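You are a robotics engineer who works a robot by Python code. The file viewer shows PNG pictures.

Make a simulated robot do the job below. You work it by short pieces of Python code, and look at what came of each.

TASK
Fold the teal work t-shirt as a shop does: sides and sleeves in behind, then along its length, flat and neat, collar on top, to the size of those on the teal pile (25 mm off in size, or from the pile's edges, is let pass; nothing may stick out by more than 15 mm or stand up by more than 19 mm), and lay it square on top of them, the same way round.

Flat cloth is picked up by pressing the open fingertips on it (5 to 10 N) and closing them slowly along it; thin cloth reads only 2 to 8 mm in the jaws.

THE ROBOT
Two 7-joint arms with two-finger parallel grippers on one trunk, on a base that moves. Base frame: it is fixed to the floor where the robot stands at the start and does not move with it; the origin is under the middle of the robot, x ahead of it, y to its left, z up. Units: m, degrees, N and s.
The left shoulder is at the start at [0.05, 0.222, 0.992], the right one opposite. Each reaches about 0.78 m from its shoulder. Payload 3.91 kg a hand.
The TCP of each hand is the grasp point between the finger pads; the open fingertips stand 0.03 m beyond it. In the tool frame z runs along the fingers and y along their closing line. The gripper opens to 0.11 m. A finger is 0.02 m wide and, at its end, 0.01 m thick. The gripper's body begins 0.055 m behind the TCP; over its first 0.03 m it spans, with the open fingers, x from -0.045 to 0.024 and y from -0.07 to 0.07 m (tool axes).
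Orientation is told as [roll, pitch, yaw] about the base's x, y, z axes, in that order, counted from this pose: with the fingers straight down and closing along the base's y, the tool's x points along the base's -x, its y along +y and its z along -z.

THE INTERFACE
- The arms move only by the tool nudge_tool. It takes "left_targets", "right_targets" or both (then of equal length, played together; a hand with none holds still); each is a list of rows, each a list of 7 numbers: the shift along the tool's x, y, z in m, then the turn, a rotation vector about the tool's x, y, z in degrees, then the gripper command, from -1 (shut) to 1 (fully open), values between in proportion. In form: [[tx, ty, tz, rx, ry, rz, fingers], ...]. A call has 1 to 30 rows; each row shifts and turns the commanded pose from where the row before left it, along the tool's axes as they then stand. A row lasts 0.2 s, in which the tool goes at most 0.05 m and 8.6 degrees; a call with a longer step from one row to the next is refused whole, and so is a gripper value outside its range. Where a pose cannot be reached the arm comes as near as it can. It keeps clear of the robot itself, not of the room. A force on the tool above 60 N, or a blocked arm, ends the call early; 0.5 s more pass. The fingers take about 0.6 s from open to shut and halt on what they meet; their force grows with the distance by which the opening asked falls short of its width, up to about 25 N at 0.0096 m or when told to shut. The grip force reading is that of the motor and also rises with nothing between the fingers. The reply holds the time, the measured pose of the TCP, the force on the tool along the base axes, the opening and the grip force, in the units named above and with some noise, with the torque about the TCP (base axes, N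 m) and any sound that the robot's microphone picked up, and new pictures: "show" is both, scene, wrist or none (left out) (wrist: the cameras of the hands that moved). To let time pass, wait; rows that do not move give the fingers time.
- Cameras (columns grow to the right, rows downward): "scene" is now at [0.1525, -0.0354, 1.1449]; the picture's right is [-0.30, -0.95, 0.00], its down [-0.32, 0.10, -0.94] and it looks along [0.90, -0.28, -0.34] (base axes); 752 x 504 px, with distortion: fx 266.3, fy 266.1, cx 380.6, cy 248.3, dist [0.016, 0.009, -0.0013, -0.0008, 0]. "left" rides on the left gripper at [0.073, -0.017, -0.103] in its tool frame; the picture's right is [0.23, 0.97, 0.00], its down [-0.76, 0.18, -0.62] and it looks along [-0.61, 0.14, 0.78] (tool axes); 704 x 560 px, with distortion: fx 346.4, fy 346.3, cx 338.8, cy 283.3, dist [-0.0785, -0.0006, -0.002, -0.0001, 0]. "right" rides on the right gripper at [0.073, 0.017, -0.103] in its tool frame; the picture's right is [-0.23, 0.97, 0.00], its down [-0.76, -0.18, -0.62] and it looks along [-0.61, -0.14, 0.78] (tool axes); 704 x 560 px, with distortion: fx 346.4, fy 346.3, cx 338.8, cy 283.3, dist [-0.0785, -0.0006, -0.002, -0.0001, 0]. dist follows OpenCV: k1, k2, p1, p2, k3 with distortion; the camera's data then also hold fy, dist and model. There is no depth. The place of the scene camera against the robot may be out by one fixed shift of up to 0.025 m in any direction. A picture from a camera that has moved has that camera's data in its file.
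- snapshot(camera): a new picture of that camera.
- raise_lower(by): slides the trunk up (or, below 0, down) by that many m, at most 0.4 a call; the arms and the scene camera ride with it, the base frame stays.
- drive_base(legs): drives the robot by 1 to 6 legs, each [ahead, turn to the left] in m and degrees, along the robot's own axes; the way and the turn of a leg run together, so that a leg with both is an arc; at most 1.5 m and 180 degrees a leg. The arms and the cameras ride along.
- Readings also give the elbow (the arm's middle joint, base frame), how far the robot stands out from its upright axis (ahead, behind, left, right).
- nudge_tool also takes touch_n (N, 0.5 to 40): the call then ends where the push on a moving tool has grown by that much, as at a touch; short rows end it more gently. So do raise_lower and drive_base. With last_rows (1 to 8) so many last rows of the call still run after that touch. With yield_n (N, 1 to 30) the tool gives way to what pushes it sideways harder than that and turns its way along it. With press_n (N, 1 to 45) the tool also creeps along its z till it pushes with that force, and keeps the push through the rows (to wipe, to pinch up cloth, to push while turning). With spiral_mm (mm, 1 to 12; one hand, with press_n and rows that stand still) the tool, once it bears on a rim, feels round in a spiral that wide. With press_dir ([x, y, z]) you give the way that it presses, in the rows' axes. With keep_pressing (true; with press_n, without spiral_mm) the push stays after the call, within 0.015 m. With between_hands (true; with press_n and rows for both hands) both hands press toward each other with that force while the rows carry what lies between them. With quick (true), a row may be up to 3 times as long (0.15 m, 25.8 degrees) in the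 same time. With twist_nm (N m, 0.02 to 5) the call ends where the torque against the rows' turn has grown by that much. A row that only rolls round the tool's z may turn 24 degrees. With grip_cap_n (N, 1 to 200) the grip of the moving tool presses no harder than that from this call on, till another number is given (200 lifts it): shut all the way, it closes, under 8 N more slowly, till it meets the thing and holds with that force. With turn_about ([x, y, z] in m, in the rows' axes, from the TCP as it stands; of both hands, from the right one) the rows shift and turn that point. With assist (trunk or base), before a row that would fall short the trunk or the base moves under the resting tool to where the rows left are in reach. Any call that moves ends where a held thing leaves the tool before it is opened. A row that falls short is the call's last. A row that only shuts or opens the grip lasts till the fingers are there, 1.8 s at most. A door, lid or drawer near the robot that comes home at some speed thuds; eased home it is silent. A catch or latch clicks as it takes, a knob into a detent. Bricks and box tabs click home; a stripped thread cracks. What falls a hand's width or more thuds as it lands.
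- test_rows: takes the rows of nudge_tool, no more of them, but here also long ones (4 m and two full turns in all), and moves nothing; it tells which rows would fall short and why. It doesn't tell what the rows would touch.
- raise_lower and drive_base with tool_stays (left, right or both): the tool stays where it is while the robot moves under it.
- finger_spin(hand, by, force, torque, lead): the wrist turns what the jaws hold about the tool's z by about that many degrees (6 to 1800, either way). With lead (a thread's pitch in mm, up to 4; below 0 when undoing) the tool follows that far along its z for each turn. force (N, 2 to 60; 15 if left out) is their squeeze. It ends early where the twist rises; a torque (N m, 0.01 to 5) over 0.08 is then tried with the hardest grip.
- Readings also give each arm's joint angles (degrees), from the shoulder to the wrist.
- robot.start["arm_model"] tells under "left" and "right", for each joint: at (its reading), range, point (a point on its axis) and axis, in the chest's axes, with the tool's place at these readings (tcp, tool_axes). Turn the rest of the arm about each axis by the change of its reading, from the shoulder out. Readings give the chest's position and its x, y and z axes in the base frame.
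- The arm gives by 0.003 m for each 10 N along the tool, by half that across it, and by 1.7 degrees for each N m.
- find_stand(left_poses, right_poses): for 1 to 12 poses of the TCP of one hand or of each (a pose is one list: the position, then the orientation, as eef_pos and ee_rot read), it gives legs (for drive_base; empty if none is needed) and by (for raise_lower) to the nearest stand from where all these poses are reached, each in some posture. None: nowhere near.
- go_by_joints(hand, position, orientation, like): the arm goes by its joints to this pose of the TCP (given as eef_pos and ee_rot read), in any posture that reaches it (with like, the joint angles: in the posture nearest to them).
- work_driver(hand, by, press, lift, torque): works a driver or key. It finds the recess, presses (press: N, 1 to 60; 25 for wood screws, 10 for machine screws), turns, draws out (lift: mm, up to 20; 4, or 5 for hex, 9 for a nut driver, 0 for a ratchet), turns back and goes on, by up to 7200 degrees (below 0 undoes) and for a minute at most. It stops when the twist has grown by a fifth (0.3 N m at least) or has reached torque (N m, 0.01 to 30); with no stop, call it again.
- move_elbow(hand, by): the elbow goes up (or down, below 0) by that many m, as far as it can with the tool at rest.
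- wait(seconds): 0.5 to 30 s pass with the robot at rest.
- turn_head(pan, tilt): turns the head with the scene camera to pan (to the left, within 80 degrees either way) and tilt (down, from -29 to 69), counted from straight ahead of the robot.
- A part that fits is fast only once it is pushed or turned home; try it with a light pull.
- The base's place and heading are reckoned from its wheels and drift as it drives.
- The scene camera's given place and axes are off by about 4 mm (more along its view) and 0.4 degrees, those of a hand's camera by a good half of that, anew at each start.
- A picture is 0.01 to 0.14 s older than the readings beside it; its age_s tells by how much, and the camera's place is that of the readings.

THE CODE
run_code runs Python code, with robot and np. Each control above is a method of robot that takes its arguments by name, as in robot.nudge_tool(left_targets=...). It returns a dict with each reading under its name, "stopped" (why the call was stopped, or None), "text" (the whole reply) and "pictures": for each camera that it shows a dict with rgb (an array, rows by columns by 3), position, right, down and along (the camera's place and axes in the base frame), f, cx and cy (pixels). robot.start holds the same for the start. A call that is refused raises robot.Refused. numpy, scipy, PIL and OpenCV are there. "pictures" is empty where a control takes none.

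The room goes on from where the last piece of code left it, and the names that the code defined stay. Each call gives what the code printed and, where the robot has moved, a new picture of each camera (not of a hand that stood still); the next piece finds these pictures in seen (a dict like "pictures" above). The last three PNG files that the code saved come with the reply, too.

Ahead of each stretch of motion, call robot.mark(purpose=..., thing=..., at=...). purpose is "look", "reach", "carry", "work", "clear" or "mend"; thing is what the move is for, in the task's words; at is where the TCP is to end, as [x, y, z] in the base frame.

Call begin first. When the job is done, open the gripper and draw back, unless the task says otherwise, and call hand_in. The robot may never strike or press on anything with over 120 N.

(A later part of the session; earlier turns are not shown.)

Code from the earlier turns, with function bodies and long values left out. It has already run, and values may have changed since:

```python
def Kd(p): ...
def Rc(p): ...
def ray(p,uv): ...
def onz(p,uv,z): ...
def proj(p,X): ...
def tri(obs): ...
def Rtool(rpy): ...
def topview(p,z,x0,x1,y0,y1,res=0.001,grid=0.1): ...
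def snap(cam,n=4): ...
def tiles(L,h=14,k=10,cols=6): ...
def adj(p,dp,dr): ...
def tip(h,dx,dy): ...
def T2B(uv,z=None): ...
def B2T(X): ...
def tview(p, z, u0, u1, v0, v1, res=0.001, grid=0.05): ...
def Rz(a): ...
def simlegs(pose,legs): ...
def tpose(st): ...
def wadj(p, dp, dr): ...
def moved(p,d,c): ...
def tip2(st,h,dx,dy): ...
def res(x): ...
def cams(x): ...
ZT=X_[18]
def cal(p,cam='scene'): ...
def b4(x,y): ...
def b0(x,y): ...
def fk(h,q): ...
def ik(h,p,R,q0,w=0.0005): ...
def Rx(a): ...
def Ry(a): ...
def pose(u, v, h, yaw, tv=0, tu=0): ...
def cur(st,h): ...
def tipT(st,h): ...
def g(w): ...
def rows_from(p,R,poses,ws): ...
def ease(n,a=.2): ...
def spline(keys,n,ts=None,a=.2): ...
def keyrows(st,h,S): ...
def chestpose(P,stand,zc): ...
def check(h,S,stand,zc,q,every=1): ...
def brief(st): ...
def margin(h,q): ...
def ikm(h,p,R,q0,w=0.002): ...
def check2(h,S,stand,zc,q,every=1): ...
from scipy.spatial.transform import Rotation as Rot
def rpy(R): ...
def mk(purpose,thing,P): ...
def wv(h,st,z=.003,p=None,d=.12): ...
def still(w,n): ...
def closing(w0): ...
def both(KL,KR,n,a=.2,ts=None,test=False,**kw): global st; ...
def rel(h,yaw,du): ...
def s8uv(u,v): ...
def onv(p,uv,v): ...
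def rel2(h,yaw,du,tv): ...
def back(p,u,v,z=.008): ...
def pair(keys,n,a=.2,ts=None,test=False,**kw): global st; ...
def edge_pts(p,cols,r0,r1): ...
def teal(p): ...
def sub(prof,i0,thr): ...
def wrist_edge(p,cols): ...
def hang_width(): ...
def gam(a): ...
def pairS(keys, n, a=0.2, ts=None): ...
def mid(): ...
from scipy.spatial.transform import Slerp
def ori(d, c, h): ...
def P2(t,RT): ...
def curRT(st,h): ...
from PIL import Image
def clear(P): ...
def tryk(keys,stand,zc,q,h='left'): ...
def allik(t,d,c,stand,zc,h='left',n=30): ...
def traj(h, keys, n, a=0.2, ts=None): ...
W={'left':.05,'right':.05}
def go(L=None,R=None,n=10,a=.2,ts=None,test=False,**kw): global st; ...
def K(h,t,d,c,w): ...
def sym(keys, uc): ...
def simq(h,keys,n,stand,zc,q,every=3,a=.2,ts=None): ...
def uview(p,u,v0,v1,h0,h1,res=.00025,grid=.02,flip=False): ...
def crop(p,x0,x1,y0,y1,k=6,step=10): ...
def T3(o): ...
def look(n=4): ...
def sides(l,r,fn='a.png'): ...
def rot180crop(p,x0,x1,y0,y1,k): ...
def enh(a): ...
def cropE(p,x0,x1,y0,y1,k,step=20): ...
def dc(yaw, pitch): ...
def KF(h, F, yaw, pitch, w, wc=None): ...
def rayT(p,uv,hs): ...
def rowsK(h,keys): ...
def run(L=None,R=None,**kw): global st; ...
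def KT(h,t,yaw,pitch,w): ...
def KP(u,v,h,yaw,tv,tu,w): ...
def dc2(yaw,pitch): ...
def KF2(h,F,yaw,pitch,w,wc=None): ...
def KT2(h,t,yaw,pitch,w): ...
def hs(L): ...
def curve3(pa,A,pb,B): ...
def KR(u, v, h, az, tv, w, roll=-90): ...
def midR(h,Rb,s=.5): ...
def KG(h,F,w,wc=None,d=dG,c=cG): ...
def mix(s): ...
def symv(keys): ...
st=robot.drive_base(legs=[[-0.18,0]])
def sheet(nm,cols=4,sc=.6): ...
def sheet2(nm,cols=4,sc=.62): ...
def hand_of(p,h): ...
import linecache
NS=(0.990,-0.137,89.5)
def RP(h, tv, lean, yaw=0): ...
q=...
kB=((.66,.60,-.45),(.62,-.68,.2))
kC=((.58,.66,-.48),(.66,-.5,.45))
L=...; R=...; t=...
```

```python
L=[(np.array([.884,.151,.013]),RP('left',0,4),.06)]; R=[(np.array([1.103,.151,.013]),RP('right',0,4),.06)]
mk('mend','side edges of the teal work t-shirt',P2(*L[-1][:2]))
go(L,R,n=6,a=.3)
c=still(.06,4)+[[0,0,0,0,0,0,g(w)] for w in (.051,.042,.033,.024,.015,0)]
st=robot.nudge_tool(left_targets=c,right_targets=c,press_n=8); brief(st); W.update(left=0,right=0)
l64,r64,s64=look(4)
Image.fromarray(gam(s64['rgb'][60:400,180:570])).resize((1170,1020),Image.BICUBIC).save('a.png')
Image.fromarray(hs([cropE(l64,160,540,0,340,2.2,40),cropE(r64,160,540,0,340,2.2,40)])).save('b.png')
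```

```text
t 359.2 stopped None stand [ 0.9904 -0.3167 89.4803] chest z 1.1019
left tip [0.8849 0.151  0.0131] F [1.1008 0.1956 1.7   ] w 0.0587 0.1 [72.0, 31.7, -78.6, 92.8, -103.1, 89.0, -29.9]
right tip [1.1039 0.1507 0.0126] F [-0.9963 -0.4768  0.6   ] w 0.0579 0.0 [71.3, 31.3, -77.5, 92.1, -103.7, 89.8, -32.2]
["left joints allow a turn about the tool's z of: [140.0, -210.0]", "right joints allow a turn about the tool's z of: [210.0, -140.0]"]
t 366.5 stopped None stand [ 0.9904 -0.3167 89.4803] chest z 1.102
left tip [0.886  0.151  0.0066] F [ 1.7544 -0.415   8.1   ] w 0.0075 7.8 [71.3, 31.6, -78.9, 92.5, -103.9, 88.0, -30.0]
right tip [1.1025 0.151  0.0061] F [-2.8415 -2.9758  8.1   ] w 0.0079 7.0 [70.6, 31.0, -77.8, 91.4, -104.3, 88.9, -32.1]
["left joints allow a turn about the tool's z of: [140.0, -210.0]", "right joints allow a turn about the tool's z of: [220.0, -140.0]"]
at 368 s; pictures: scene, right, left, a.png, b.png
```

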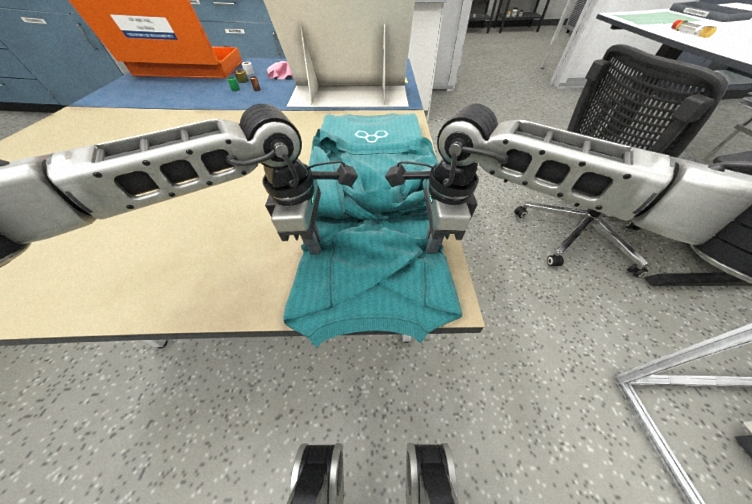

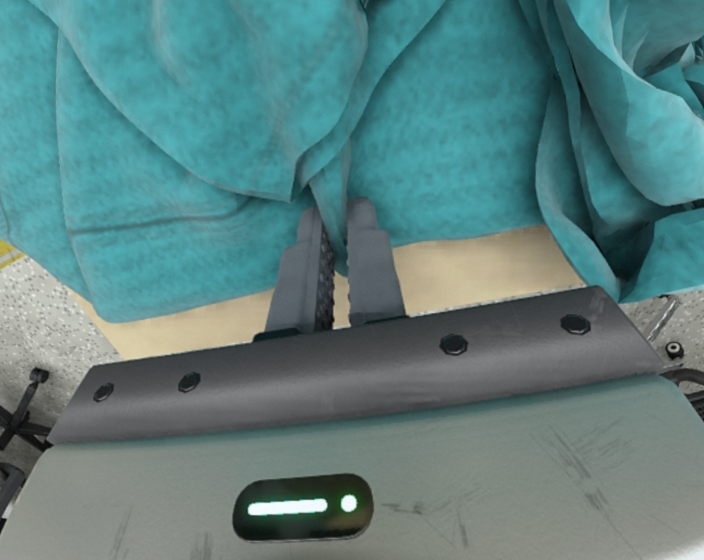

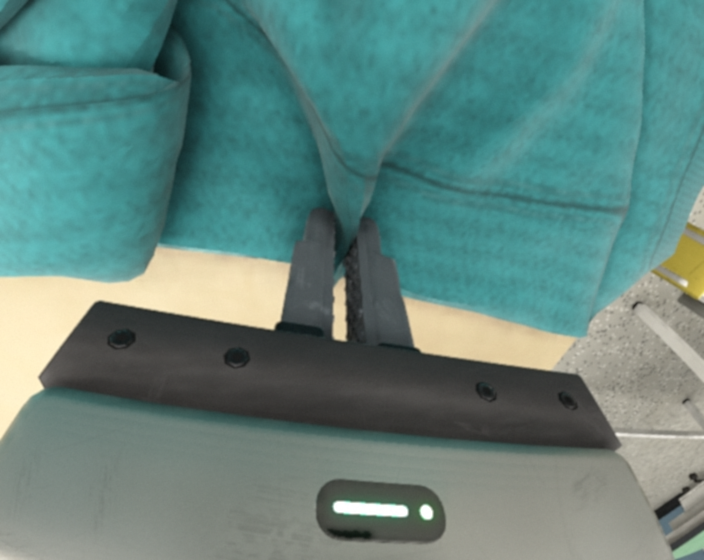

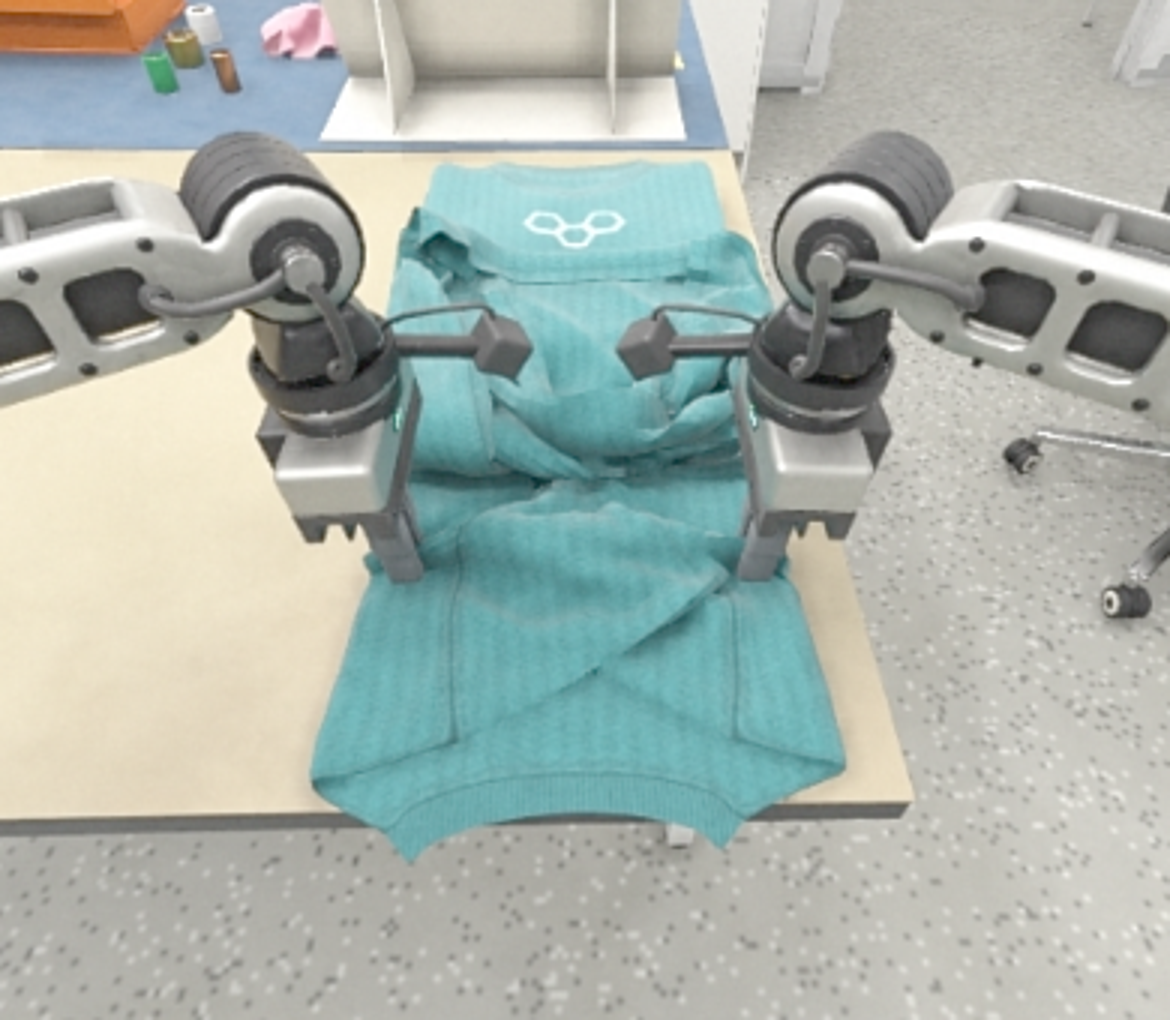

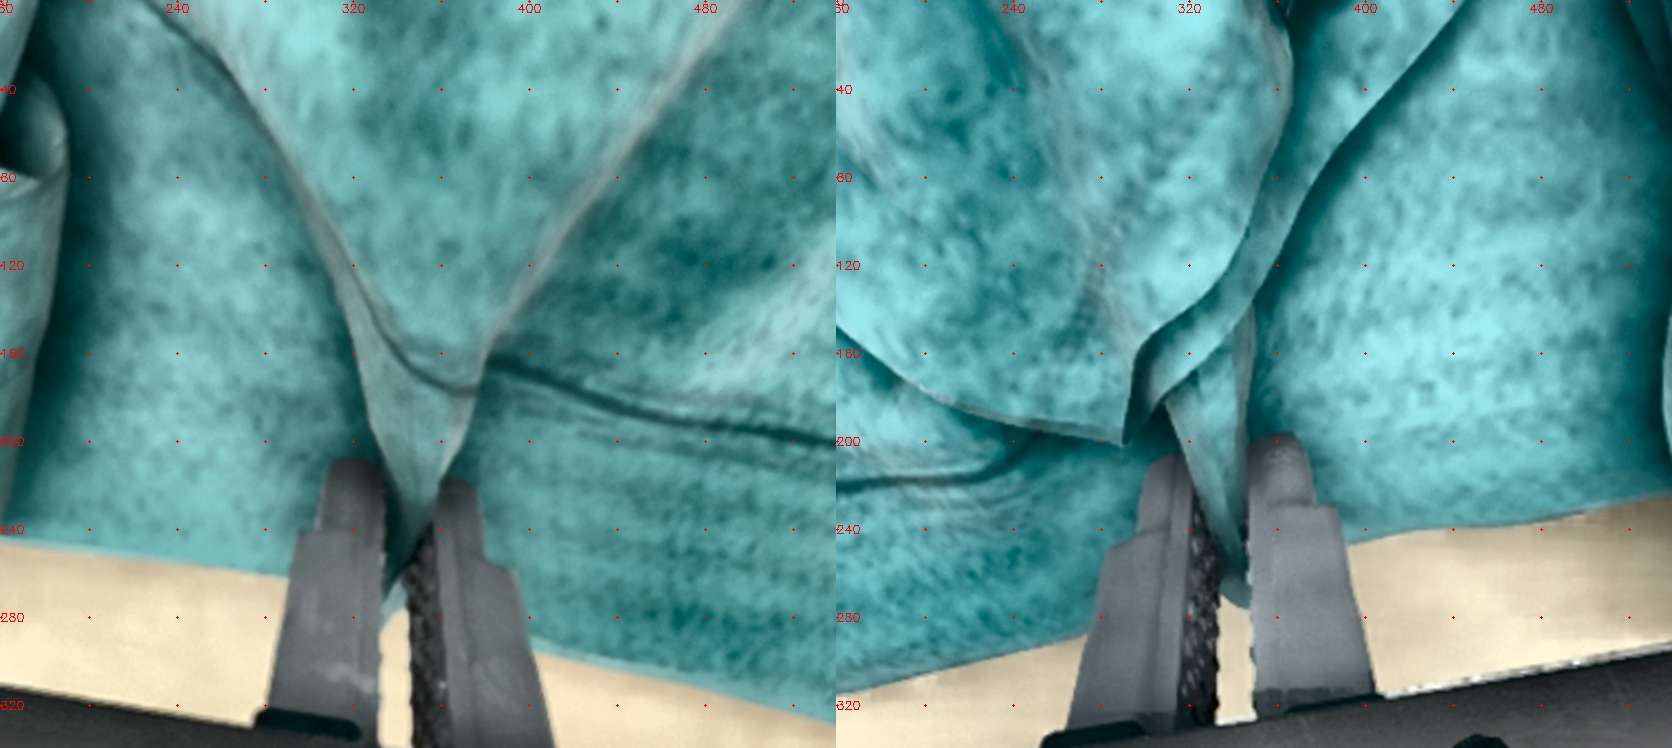

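```python
mk('mend','teal work t-shirt',P2(np.array([1.104,.25,.55]),RP('right',40,8)))
st=robot.raise_lower(by=0.13); brief(st)
l65,r65,s65=look(4)
Image.fromarray(gam(s65['rgb'][60:400,180:570])).resize((1170,1020),Image.BICUBIC).save('a.png')
Image.fromarray(np.hstack([gam(l65['rgb']),gam(r65['rgb'])])).save('b.png')
```

```text
t 370.0 stopped None stand [ 0.9904 -0.3165 89.4803] chest z 1.2311
left tip [0.8855 0.1518 0.132 ] F [1.4517 0.1126 0.8   ] w 0.0066 5.7 [71.1, 31.6, -79.2, 92.3, -104.0, 87.7, -30.1]
right tip [1.1025 0.1514 0.1311] F [-1.6177 -0.8143  0.4   ] w 0.0077 7.0 [70.5, 30.9, -78.2, 91.2, -104.5, 88.6, -32.1]
at 371 s; pictures: scene, right, left, a.png, b.png
```

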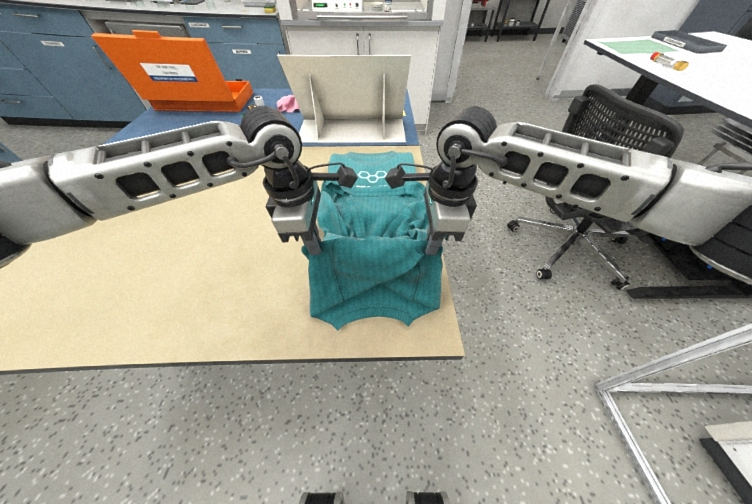

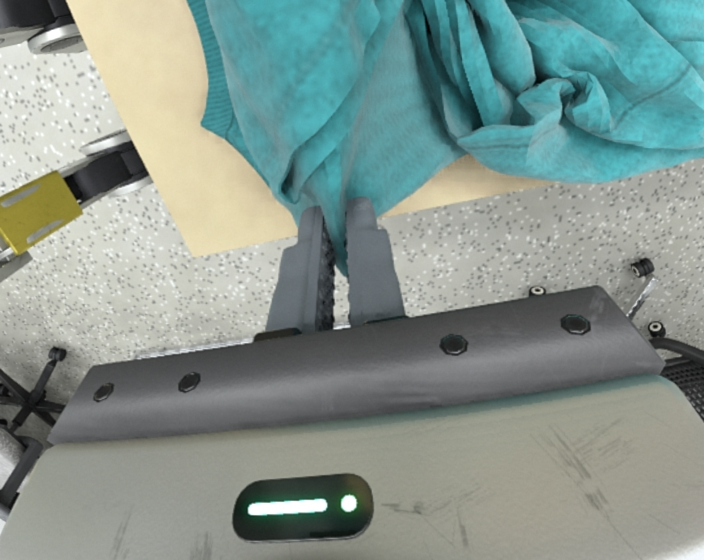

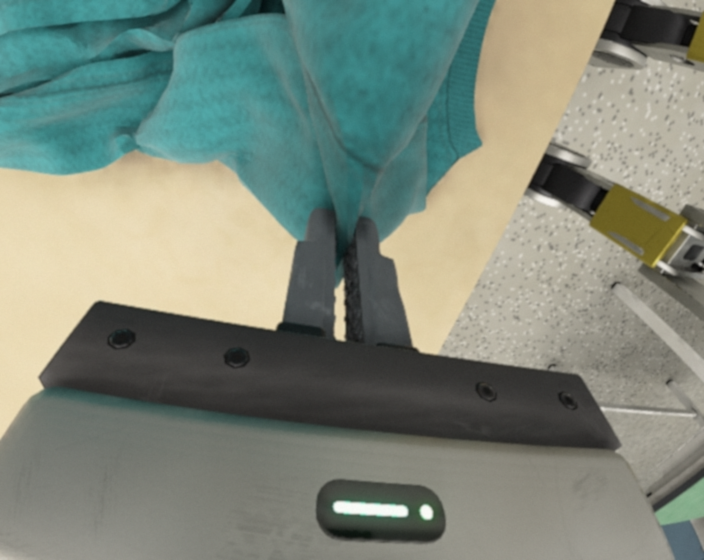

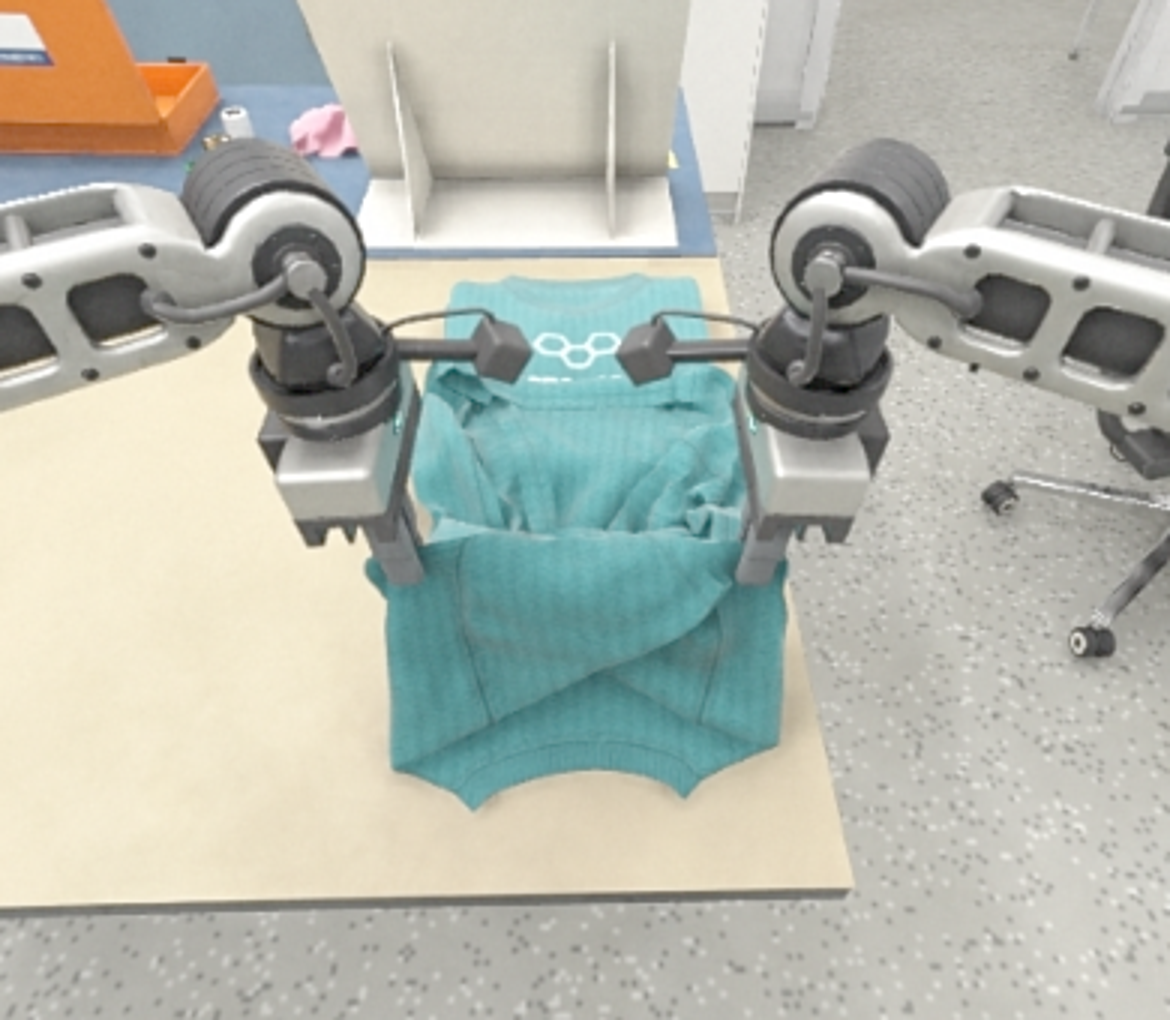

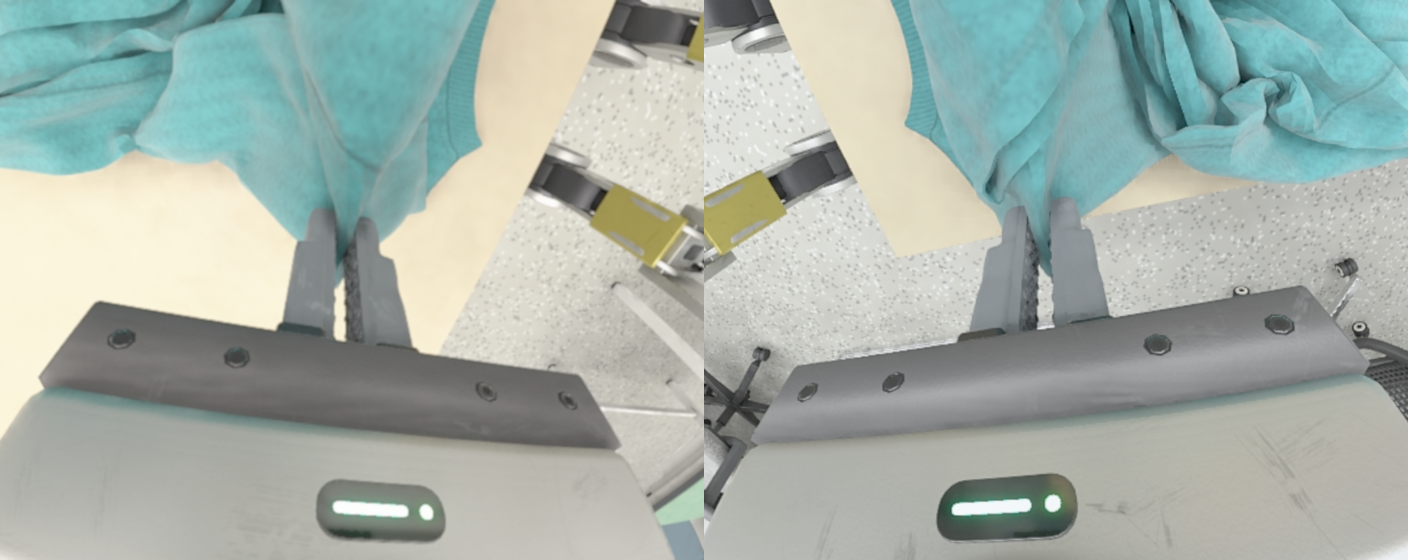

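```python
L=[(np.array([.884,.175,.30]),RP('left',5,5),0),(np.array([.883,.185,.52]),RP('left',18,7),0)]
R=[(np.array([1.104,.175,.30]),RP('right',5,5),0),(np.array([1.105,.185,.52]),RP('right',18,7),0)]
t=go(L,R,n=22,a=.25,test=True); print(t)
if 'every row' in t:
    mk('mend','teal work t-shirt',P2(*R[-1][:2]))
    go(L,R,n=22,a=.25)
    l66,r66,s66=look(4)
    Image.fromarray(gam(s66['rgb'][0:400,180:570])).resize((1170,1200),Image.BICUBIC).save('a.png')
    Image.fromarray(np.hstack([gam(l66['rgb']),gam(r66['rgb'])])).save('b.png')
```

```text
left_targets max step 0.024 1.3
right_targets max step 0.024 1.3
every row is in reach
t 375.4 stopped None stand [ 0.9905 -0.3166 89.4803] chest z 1.232
left tip [0.8833 0.1851 0.5204] F [ 0.5009 -0.774   0.7   ] w 0.0066 5.0 [121.8, 25.9, -80.3, 74.2, -77.4, 103.3, -37.3]
right tip [1.1055 0.1845 0.5206] F [-0.2972 -1.4972  0.6   ] w 0.0077 6.7 [121.0, 26.2, -79.1, 74.2, -78.1, 103.2, -38.8]
["left joints allow a turn about the tool's z of: [130.0, -210.0]", "right joints allow a turn about the tool's z of: [210.0, -130.0]"]
at 377 s; pictures: scene, right, left, a.png, b.png
```

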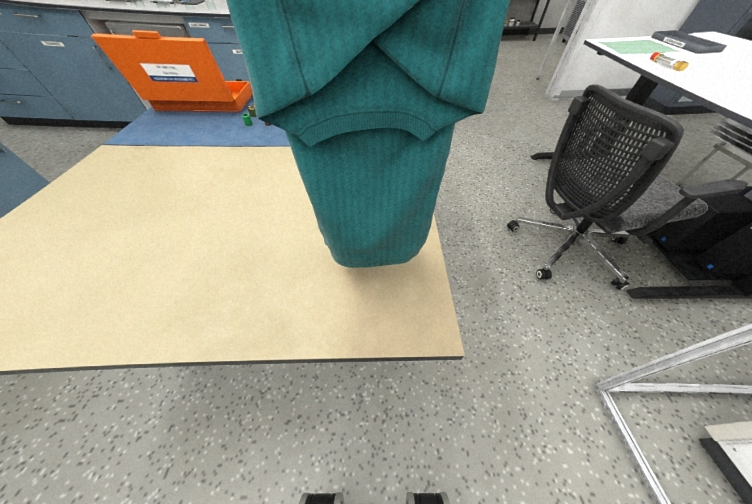

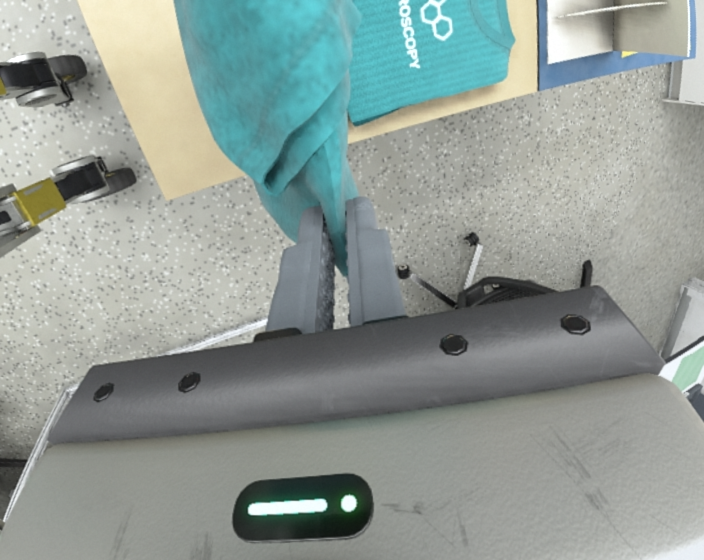

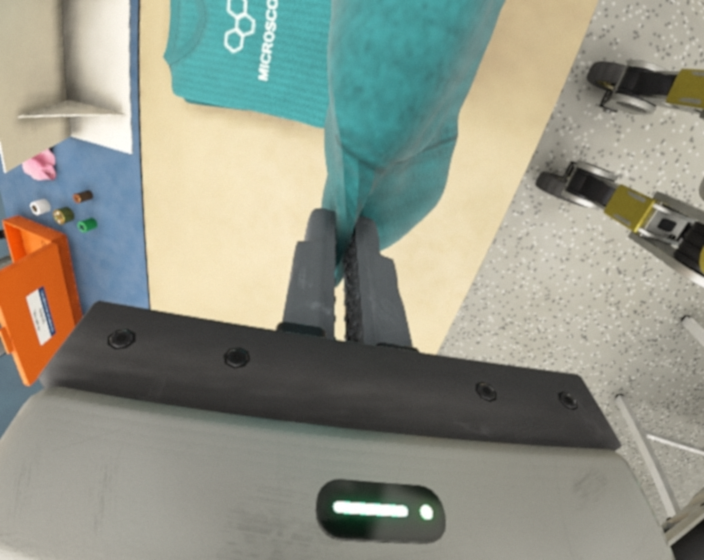

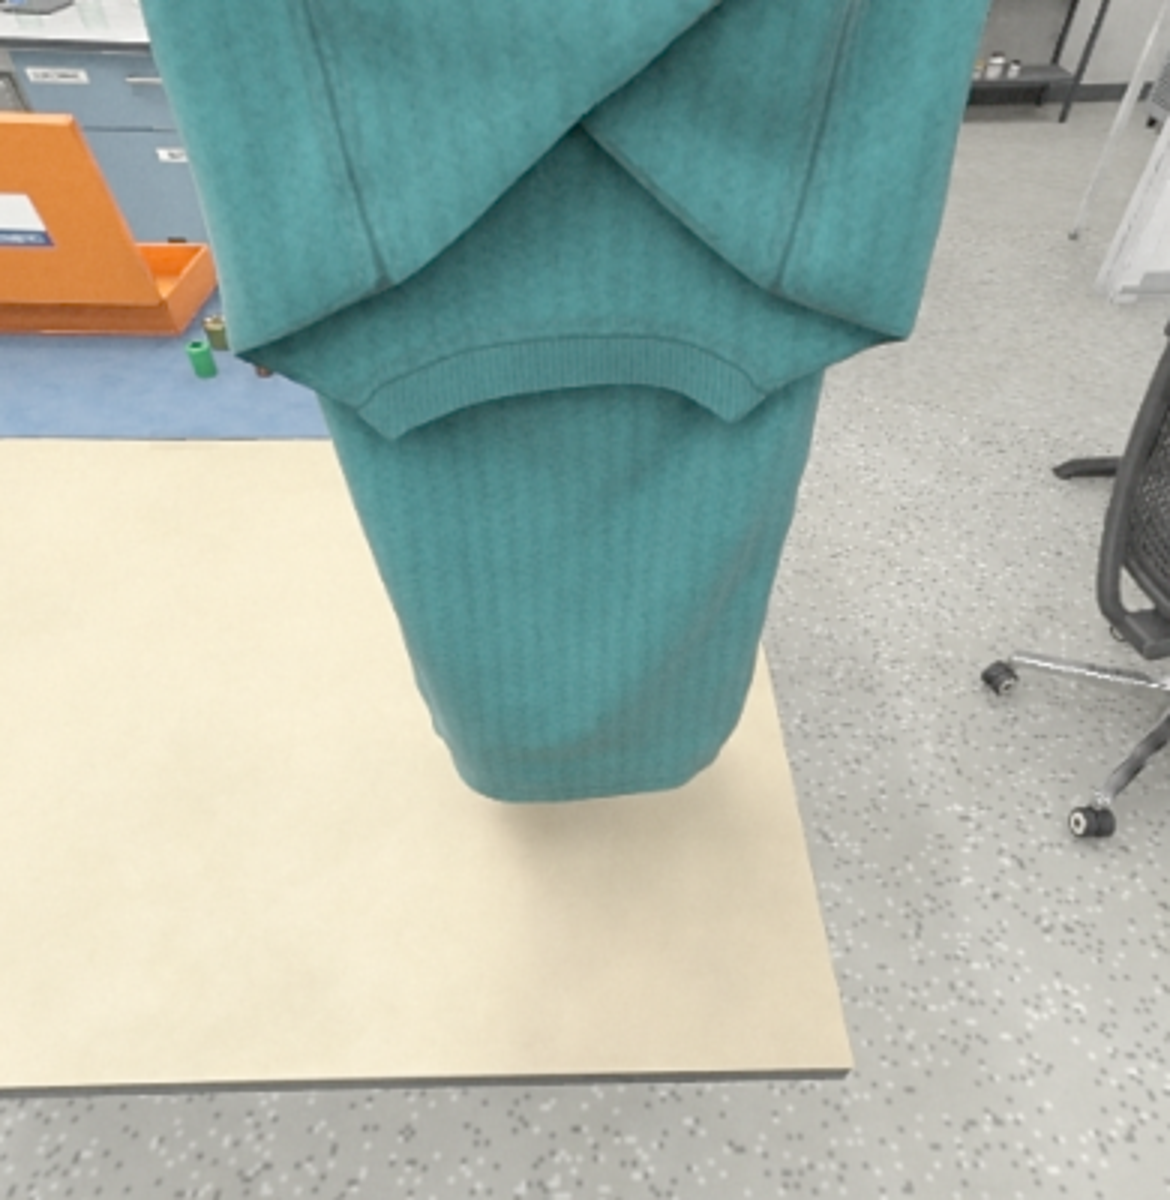

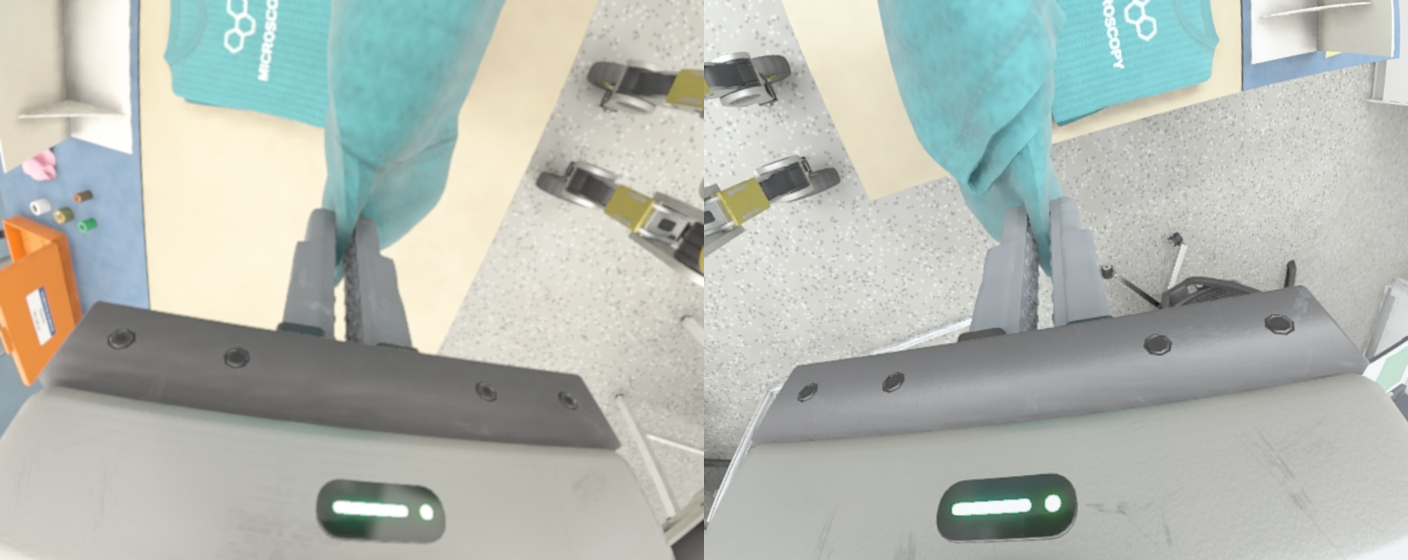

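```python
print(np.round(onv(s66,[(345,267),(375,266),(405,263),(325,243),(427,243),(287,133),(454,125),(311,146),(424,140),(258,118),(483,112)],.19),3))
print(np.round(onv(s66,[(345,267),(375,266),(405,263)],.22),3))
print(np.round(onv(s66,[(311,146),(424,140),(258,118),(483,112)],.15),3))
Image.fromarray(cropE(s66,280,470,120,320,5.5,20)).save('a.png')
Image.fromarray(hs([cropE(l66,260,520,0,300,3,40),cropE(r66,160,420,0,300,3,40)])).save('b.png')
```

```text
[[0.926 0.19  0.026]
 [0.995 0.19  0.028]
 [1.063 0.19  0.039]
 [0.894 0.19  0.109]
 [1.104 0.19  0.107]
 [0.878 0.19  0.34 ]
 [1.108 0.19  0.35 ]
 [0.907 0.19  0.321]
 [1.069 0.19  0.329]
 [0.846 0.19  0.36 ]
 [1.142 0.19  0.367]]
[[ 0.92   0.22  -0.015]
 [ 0.995  0.22  -0.012]
 [ 1.068  0.22  -0.001]]
[[0.918 0.15  0.343]
 [1.062 0.15  0.35 ]
 [0.863 0.15  0.377]
 [1.127 0.15  0.384]]
at 377 s; pictures: a.png, b.png
```

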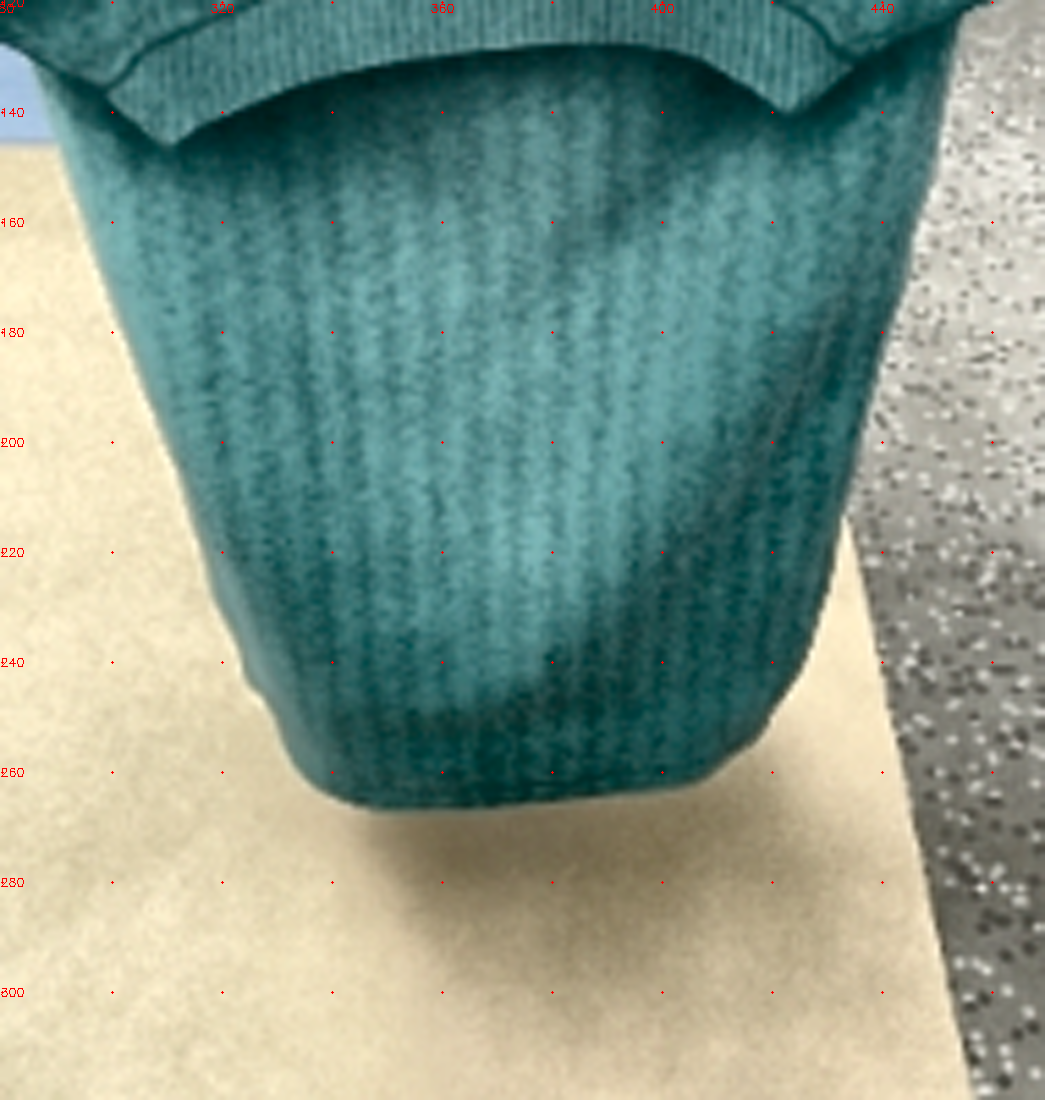

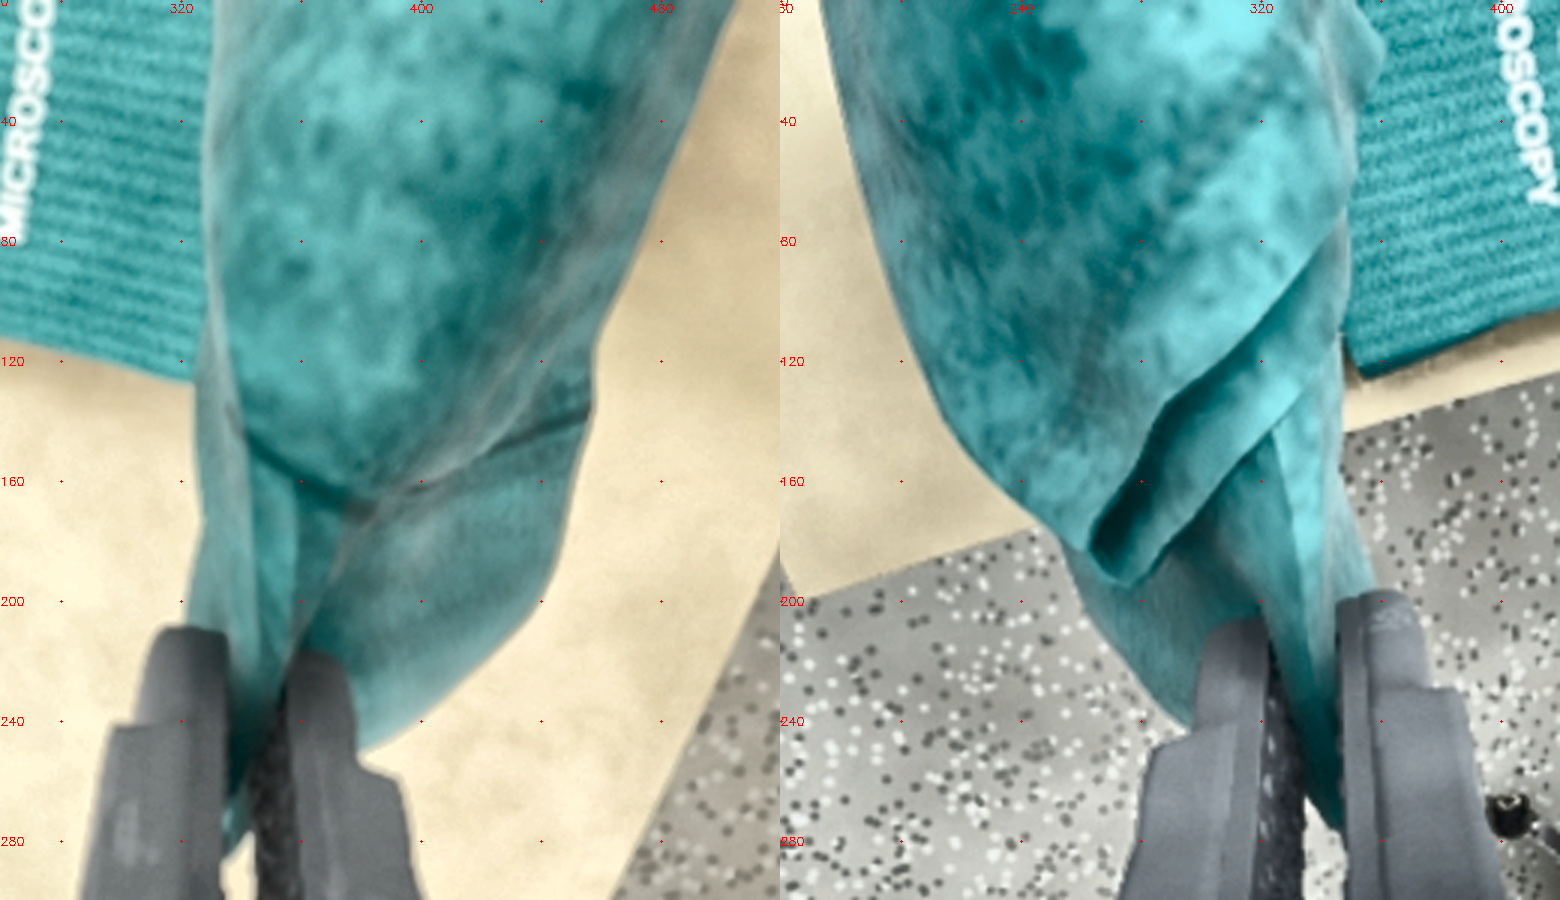

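```python
def bar(keys):
    # keys: (uc, half spacing, v, dv, h, tilt, lean, w)
    return ([(np.array([uc-s,v+dv/2,z]),RP('left',tv,ln),w) for uc,s,v,dv,z,tv,ln,w in keys],
            [(np.array([uc+s,v-dv/2,z]),RP('right',tv,ln),w) for uc,s,v,dv,z,tv,ln,w in keys])
L,R=bar([(.991,.111,.30,0,.552,48,7,0),(.982,.111,.495,-.004,.545,84,7,0)])
t=go(L,R,n=22,a=.35,test=True); print(t)
if 'every row' in t:
    mk('carry','teal work t-shirt, to the teal pile',P2(np.array([1.095,.677,.545]),R[-1][1]))
    go(L,R,n=22,a=.35)
    st=robot.drive_base(legs=[[0.18,0]]); brief(st)
    l67,r67,s67=look(6)
    Image.fromarray(cropE(s67,270,480,0,300,4,20)).save('a.png')
    Image.fromarray(np.hstack([gam(l67['rgb']),gam(r67['rgb'])])).save('b.png')
    Image.fromarray(gam(tview(s67,ZT+0.038,0.78,1.2,0.28,0.78,res=0.0006))).save('c.png')
```

```text
left_targets max step 0.021 4.7
right_targets max step 0.021 4.7
every row is in reach
t 381.5 stopped None stand [ 0.9904 -0.3167 89.4803] chest z 1.232
left tip [0.8717 0.4936 0.5461] F [-0.1713 -2.4105 -1.7   ] w 0.0064 5.1 [103.5, 13.2, -88.4, 41.5, -135.9, 29.0, -39.2]
right tip [1.0914 0.4962 0.5447] F [ 2.3383 -0.8382  0.3   ] w 0.0075 6.6 [103.3, 6.8, -88.0, 34.1, -132.8, 27.7, -43.5]
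["left joints allow a turn about the tool's z of: [170.0, -240.0]", "right joints allow a turn about the tool's z of: [240.0, -150.0]"]
t 383.3 stopped None stand [ 0.9941 -0.1345 89.1803] chest z 1.232
left tip [0.8755 0.6767 0.5457] F [ 0.233  -0.3401 -2.6   ] w 0.0064 5.3 [103.5, 13.2, -88.4, 41.6, -136.0, 29.1, -39.2]
right tip [1.0954 0.6794 0.544 ] F [ 0.2867 -1.9204 -1.6   ] w 0.0075 6.7 [103.3, 6.8, -88.0, 34.0, -132.8, 27.7, -43.4]
at 385 s; pictures: scene, right, left, a.png, b.png, c.png
```

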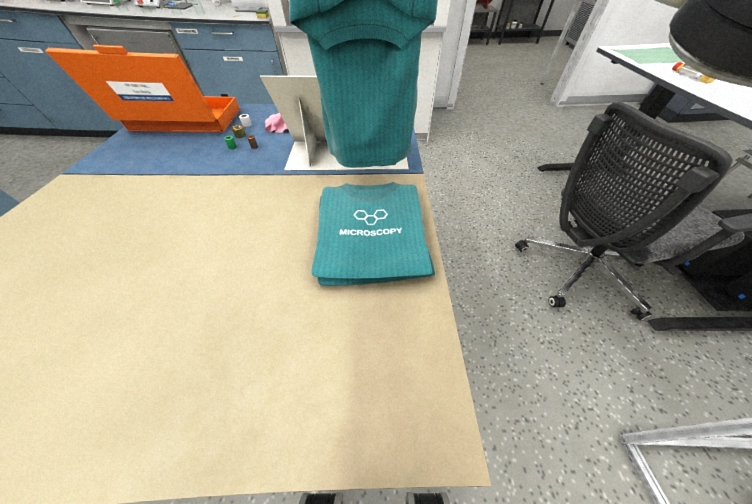

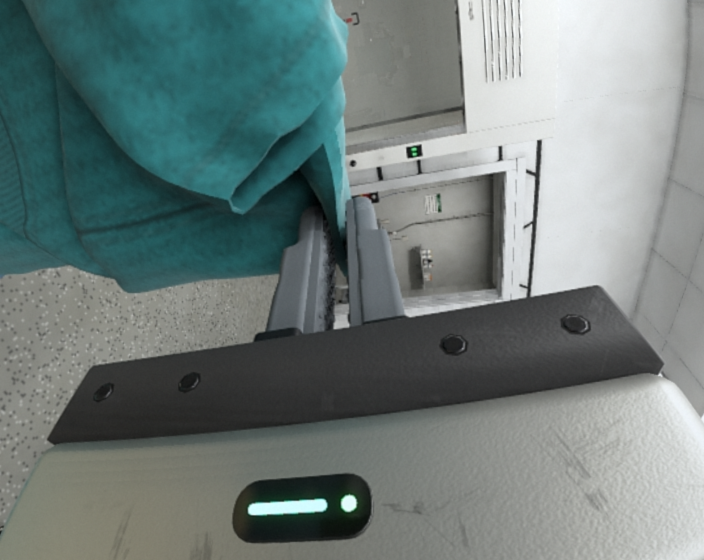

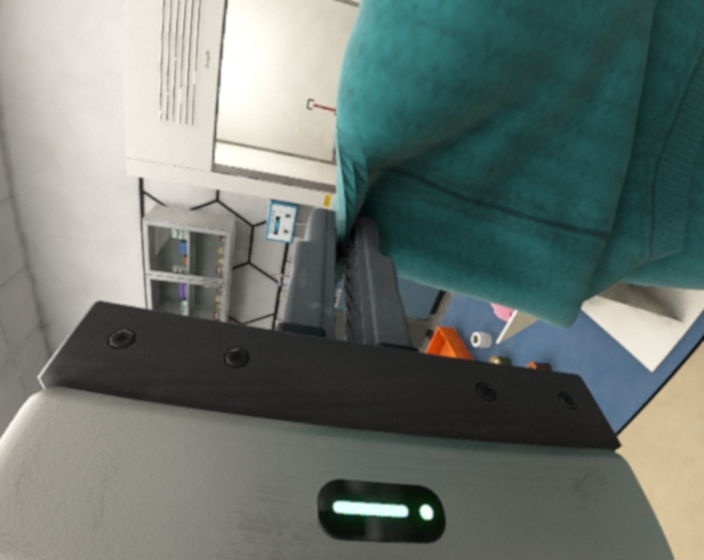

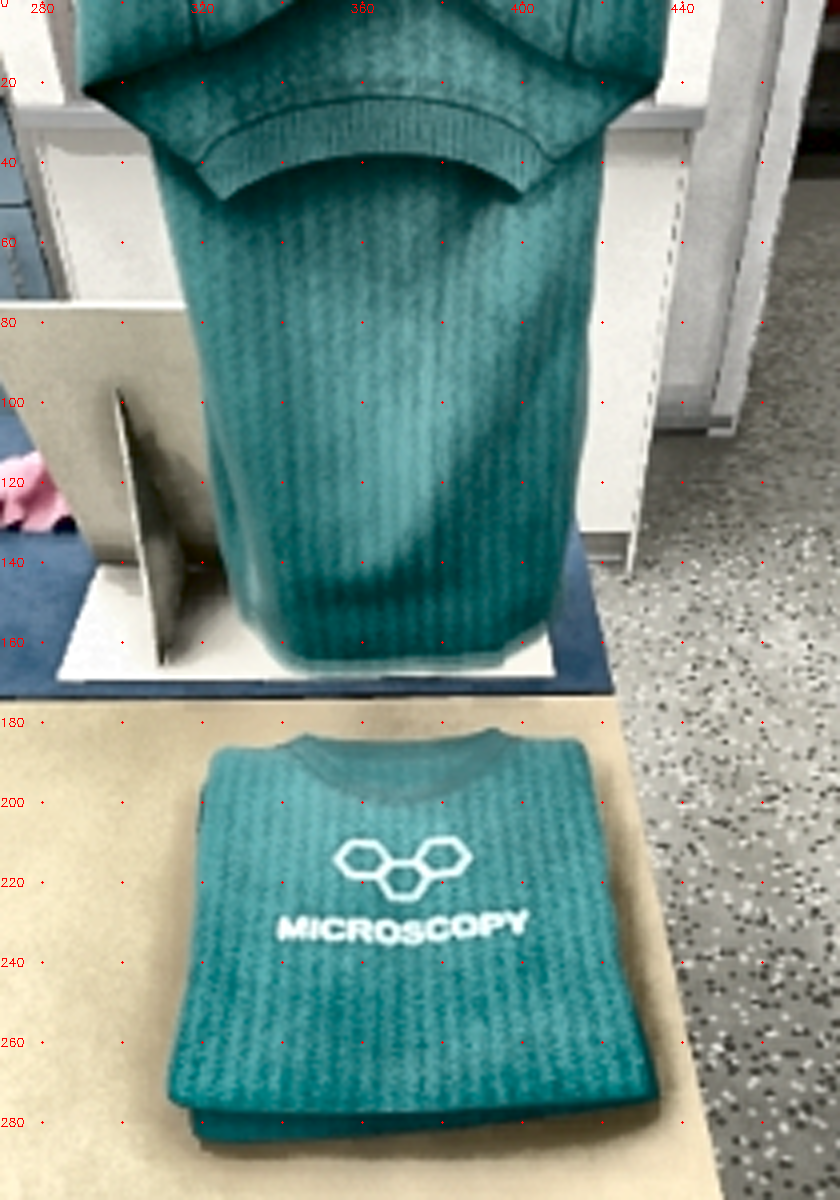

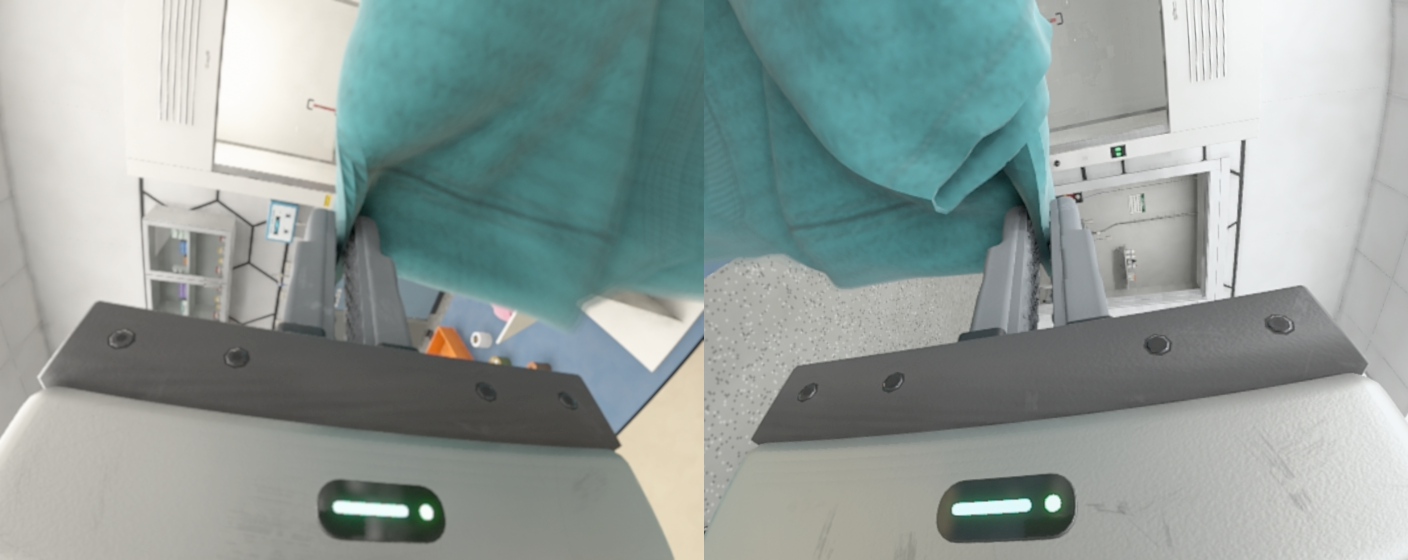

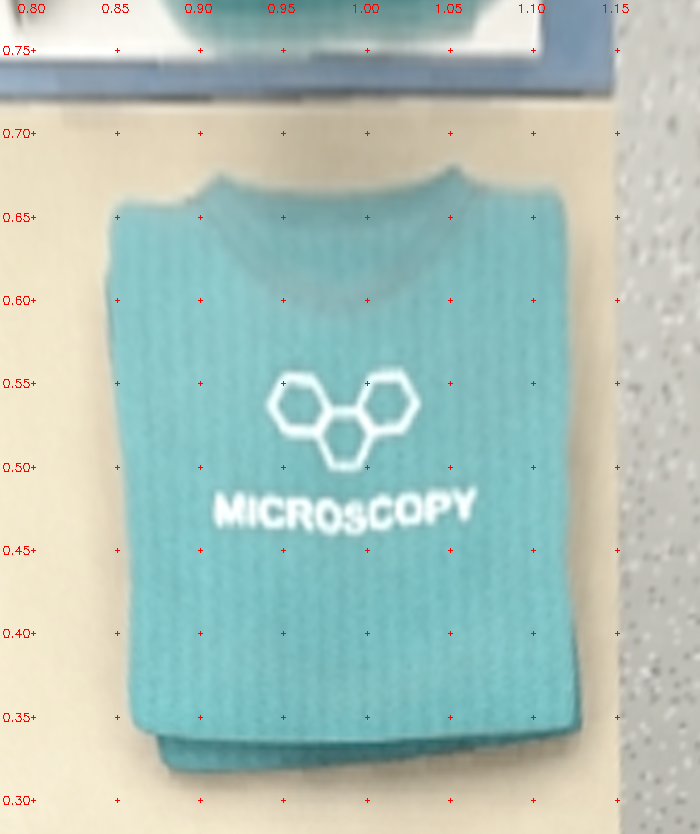

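```python
import time
time.sleep(2)
l68,r68,s68=look(6)
Image.fromarray(cropE(s68,280,460,0,210,5.5,20)).save('a.png')
T=teal(s68)
for c in (345,360,375,390): 
    r=sub(-T[150:175,c],150,-.25); print(c,round(r,1),np.round(onv(s68,[(c,r)],.66),3),np.round(onv(s68,[(c,r)],.68),3))
for r in (50,70,90,110,130,150):
    a=onv(s68,[(sub(T[r,300:345],300,.25),r),(-sub(T[r,430:390:-1],-430,.25),r)],.69); print(r,np.round(a[:,0],4),round(a[1,0]-a[0,0],4),round(a[:,0].mean(),3),round(a[0,2],3))
print(B2T(onz(s68,[(490,485)],ZT)))
Image.fromarray(hs([cropE(l68,450,704,100,400,3,40),cropE(r68,0,254,100,400,3,40)])).save('b.png')
```

```text
345 163.0 [[0.918 0.66  0.114]] [[0.915 0.68  0.101]]
360 163.5 [[0.959 0.66  0.112]] [[0.957 0.68  0.099]]
375 162.7 [[1.    0.66  0.114]] [[1.    0.68  0.102]]
390 161.8 [[1.041 0.66  0.117]] [[1.042 0.68  0.104]]
50 [0.8713 1.0952] 0.2239 0.983 0.357
70 [0.8745 1.0955] 0.221 0.985 0.322
90 [0.8781 1.0955] 0.2174 0.987 0.283
110 [0.8748 1.0962] 0.2214 0.986 0.239
130 [0.8736 1.0962] 0.2225 0.985 0.19
150 [0.8831 1.0942] 0.2111 0.989 0.135
[[ 1.1638 -0.0002  0.7988]]
at 388 s; pictures: a.png, b.png
```

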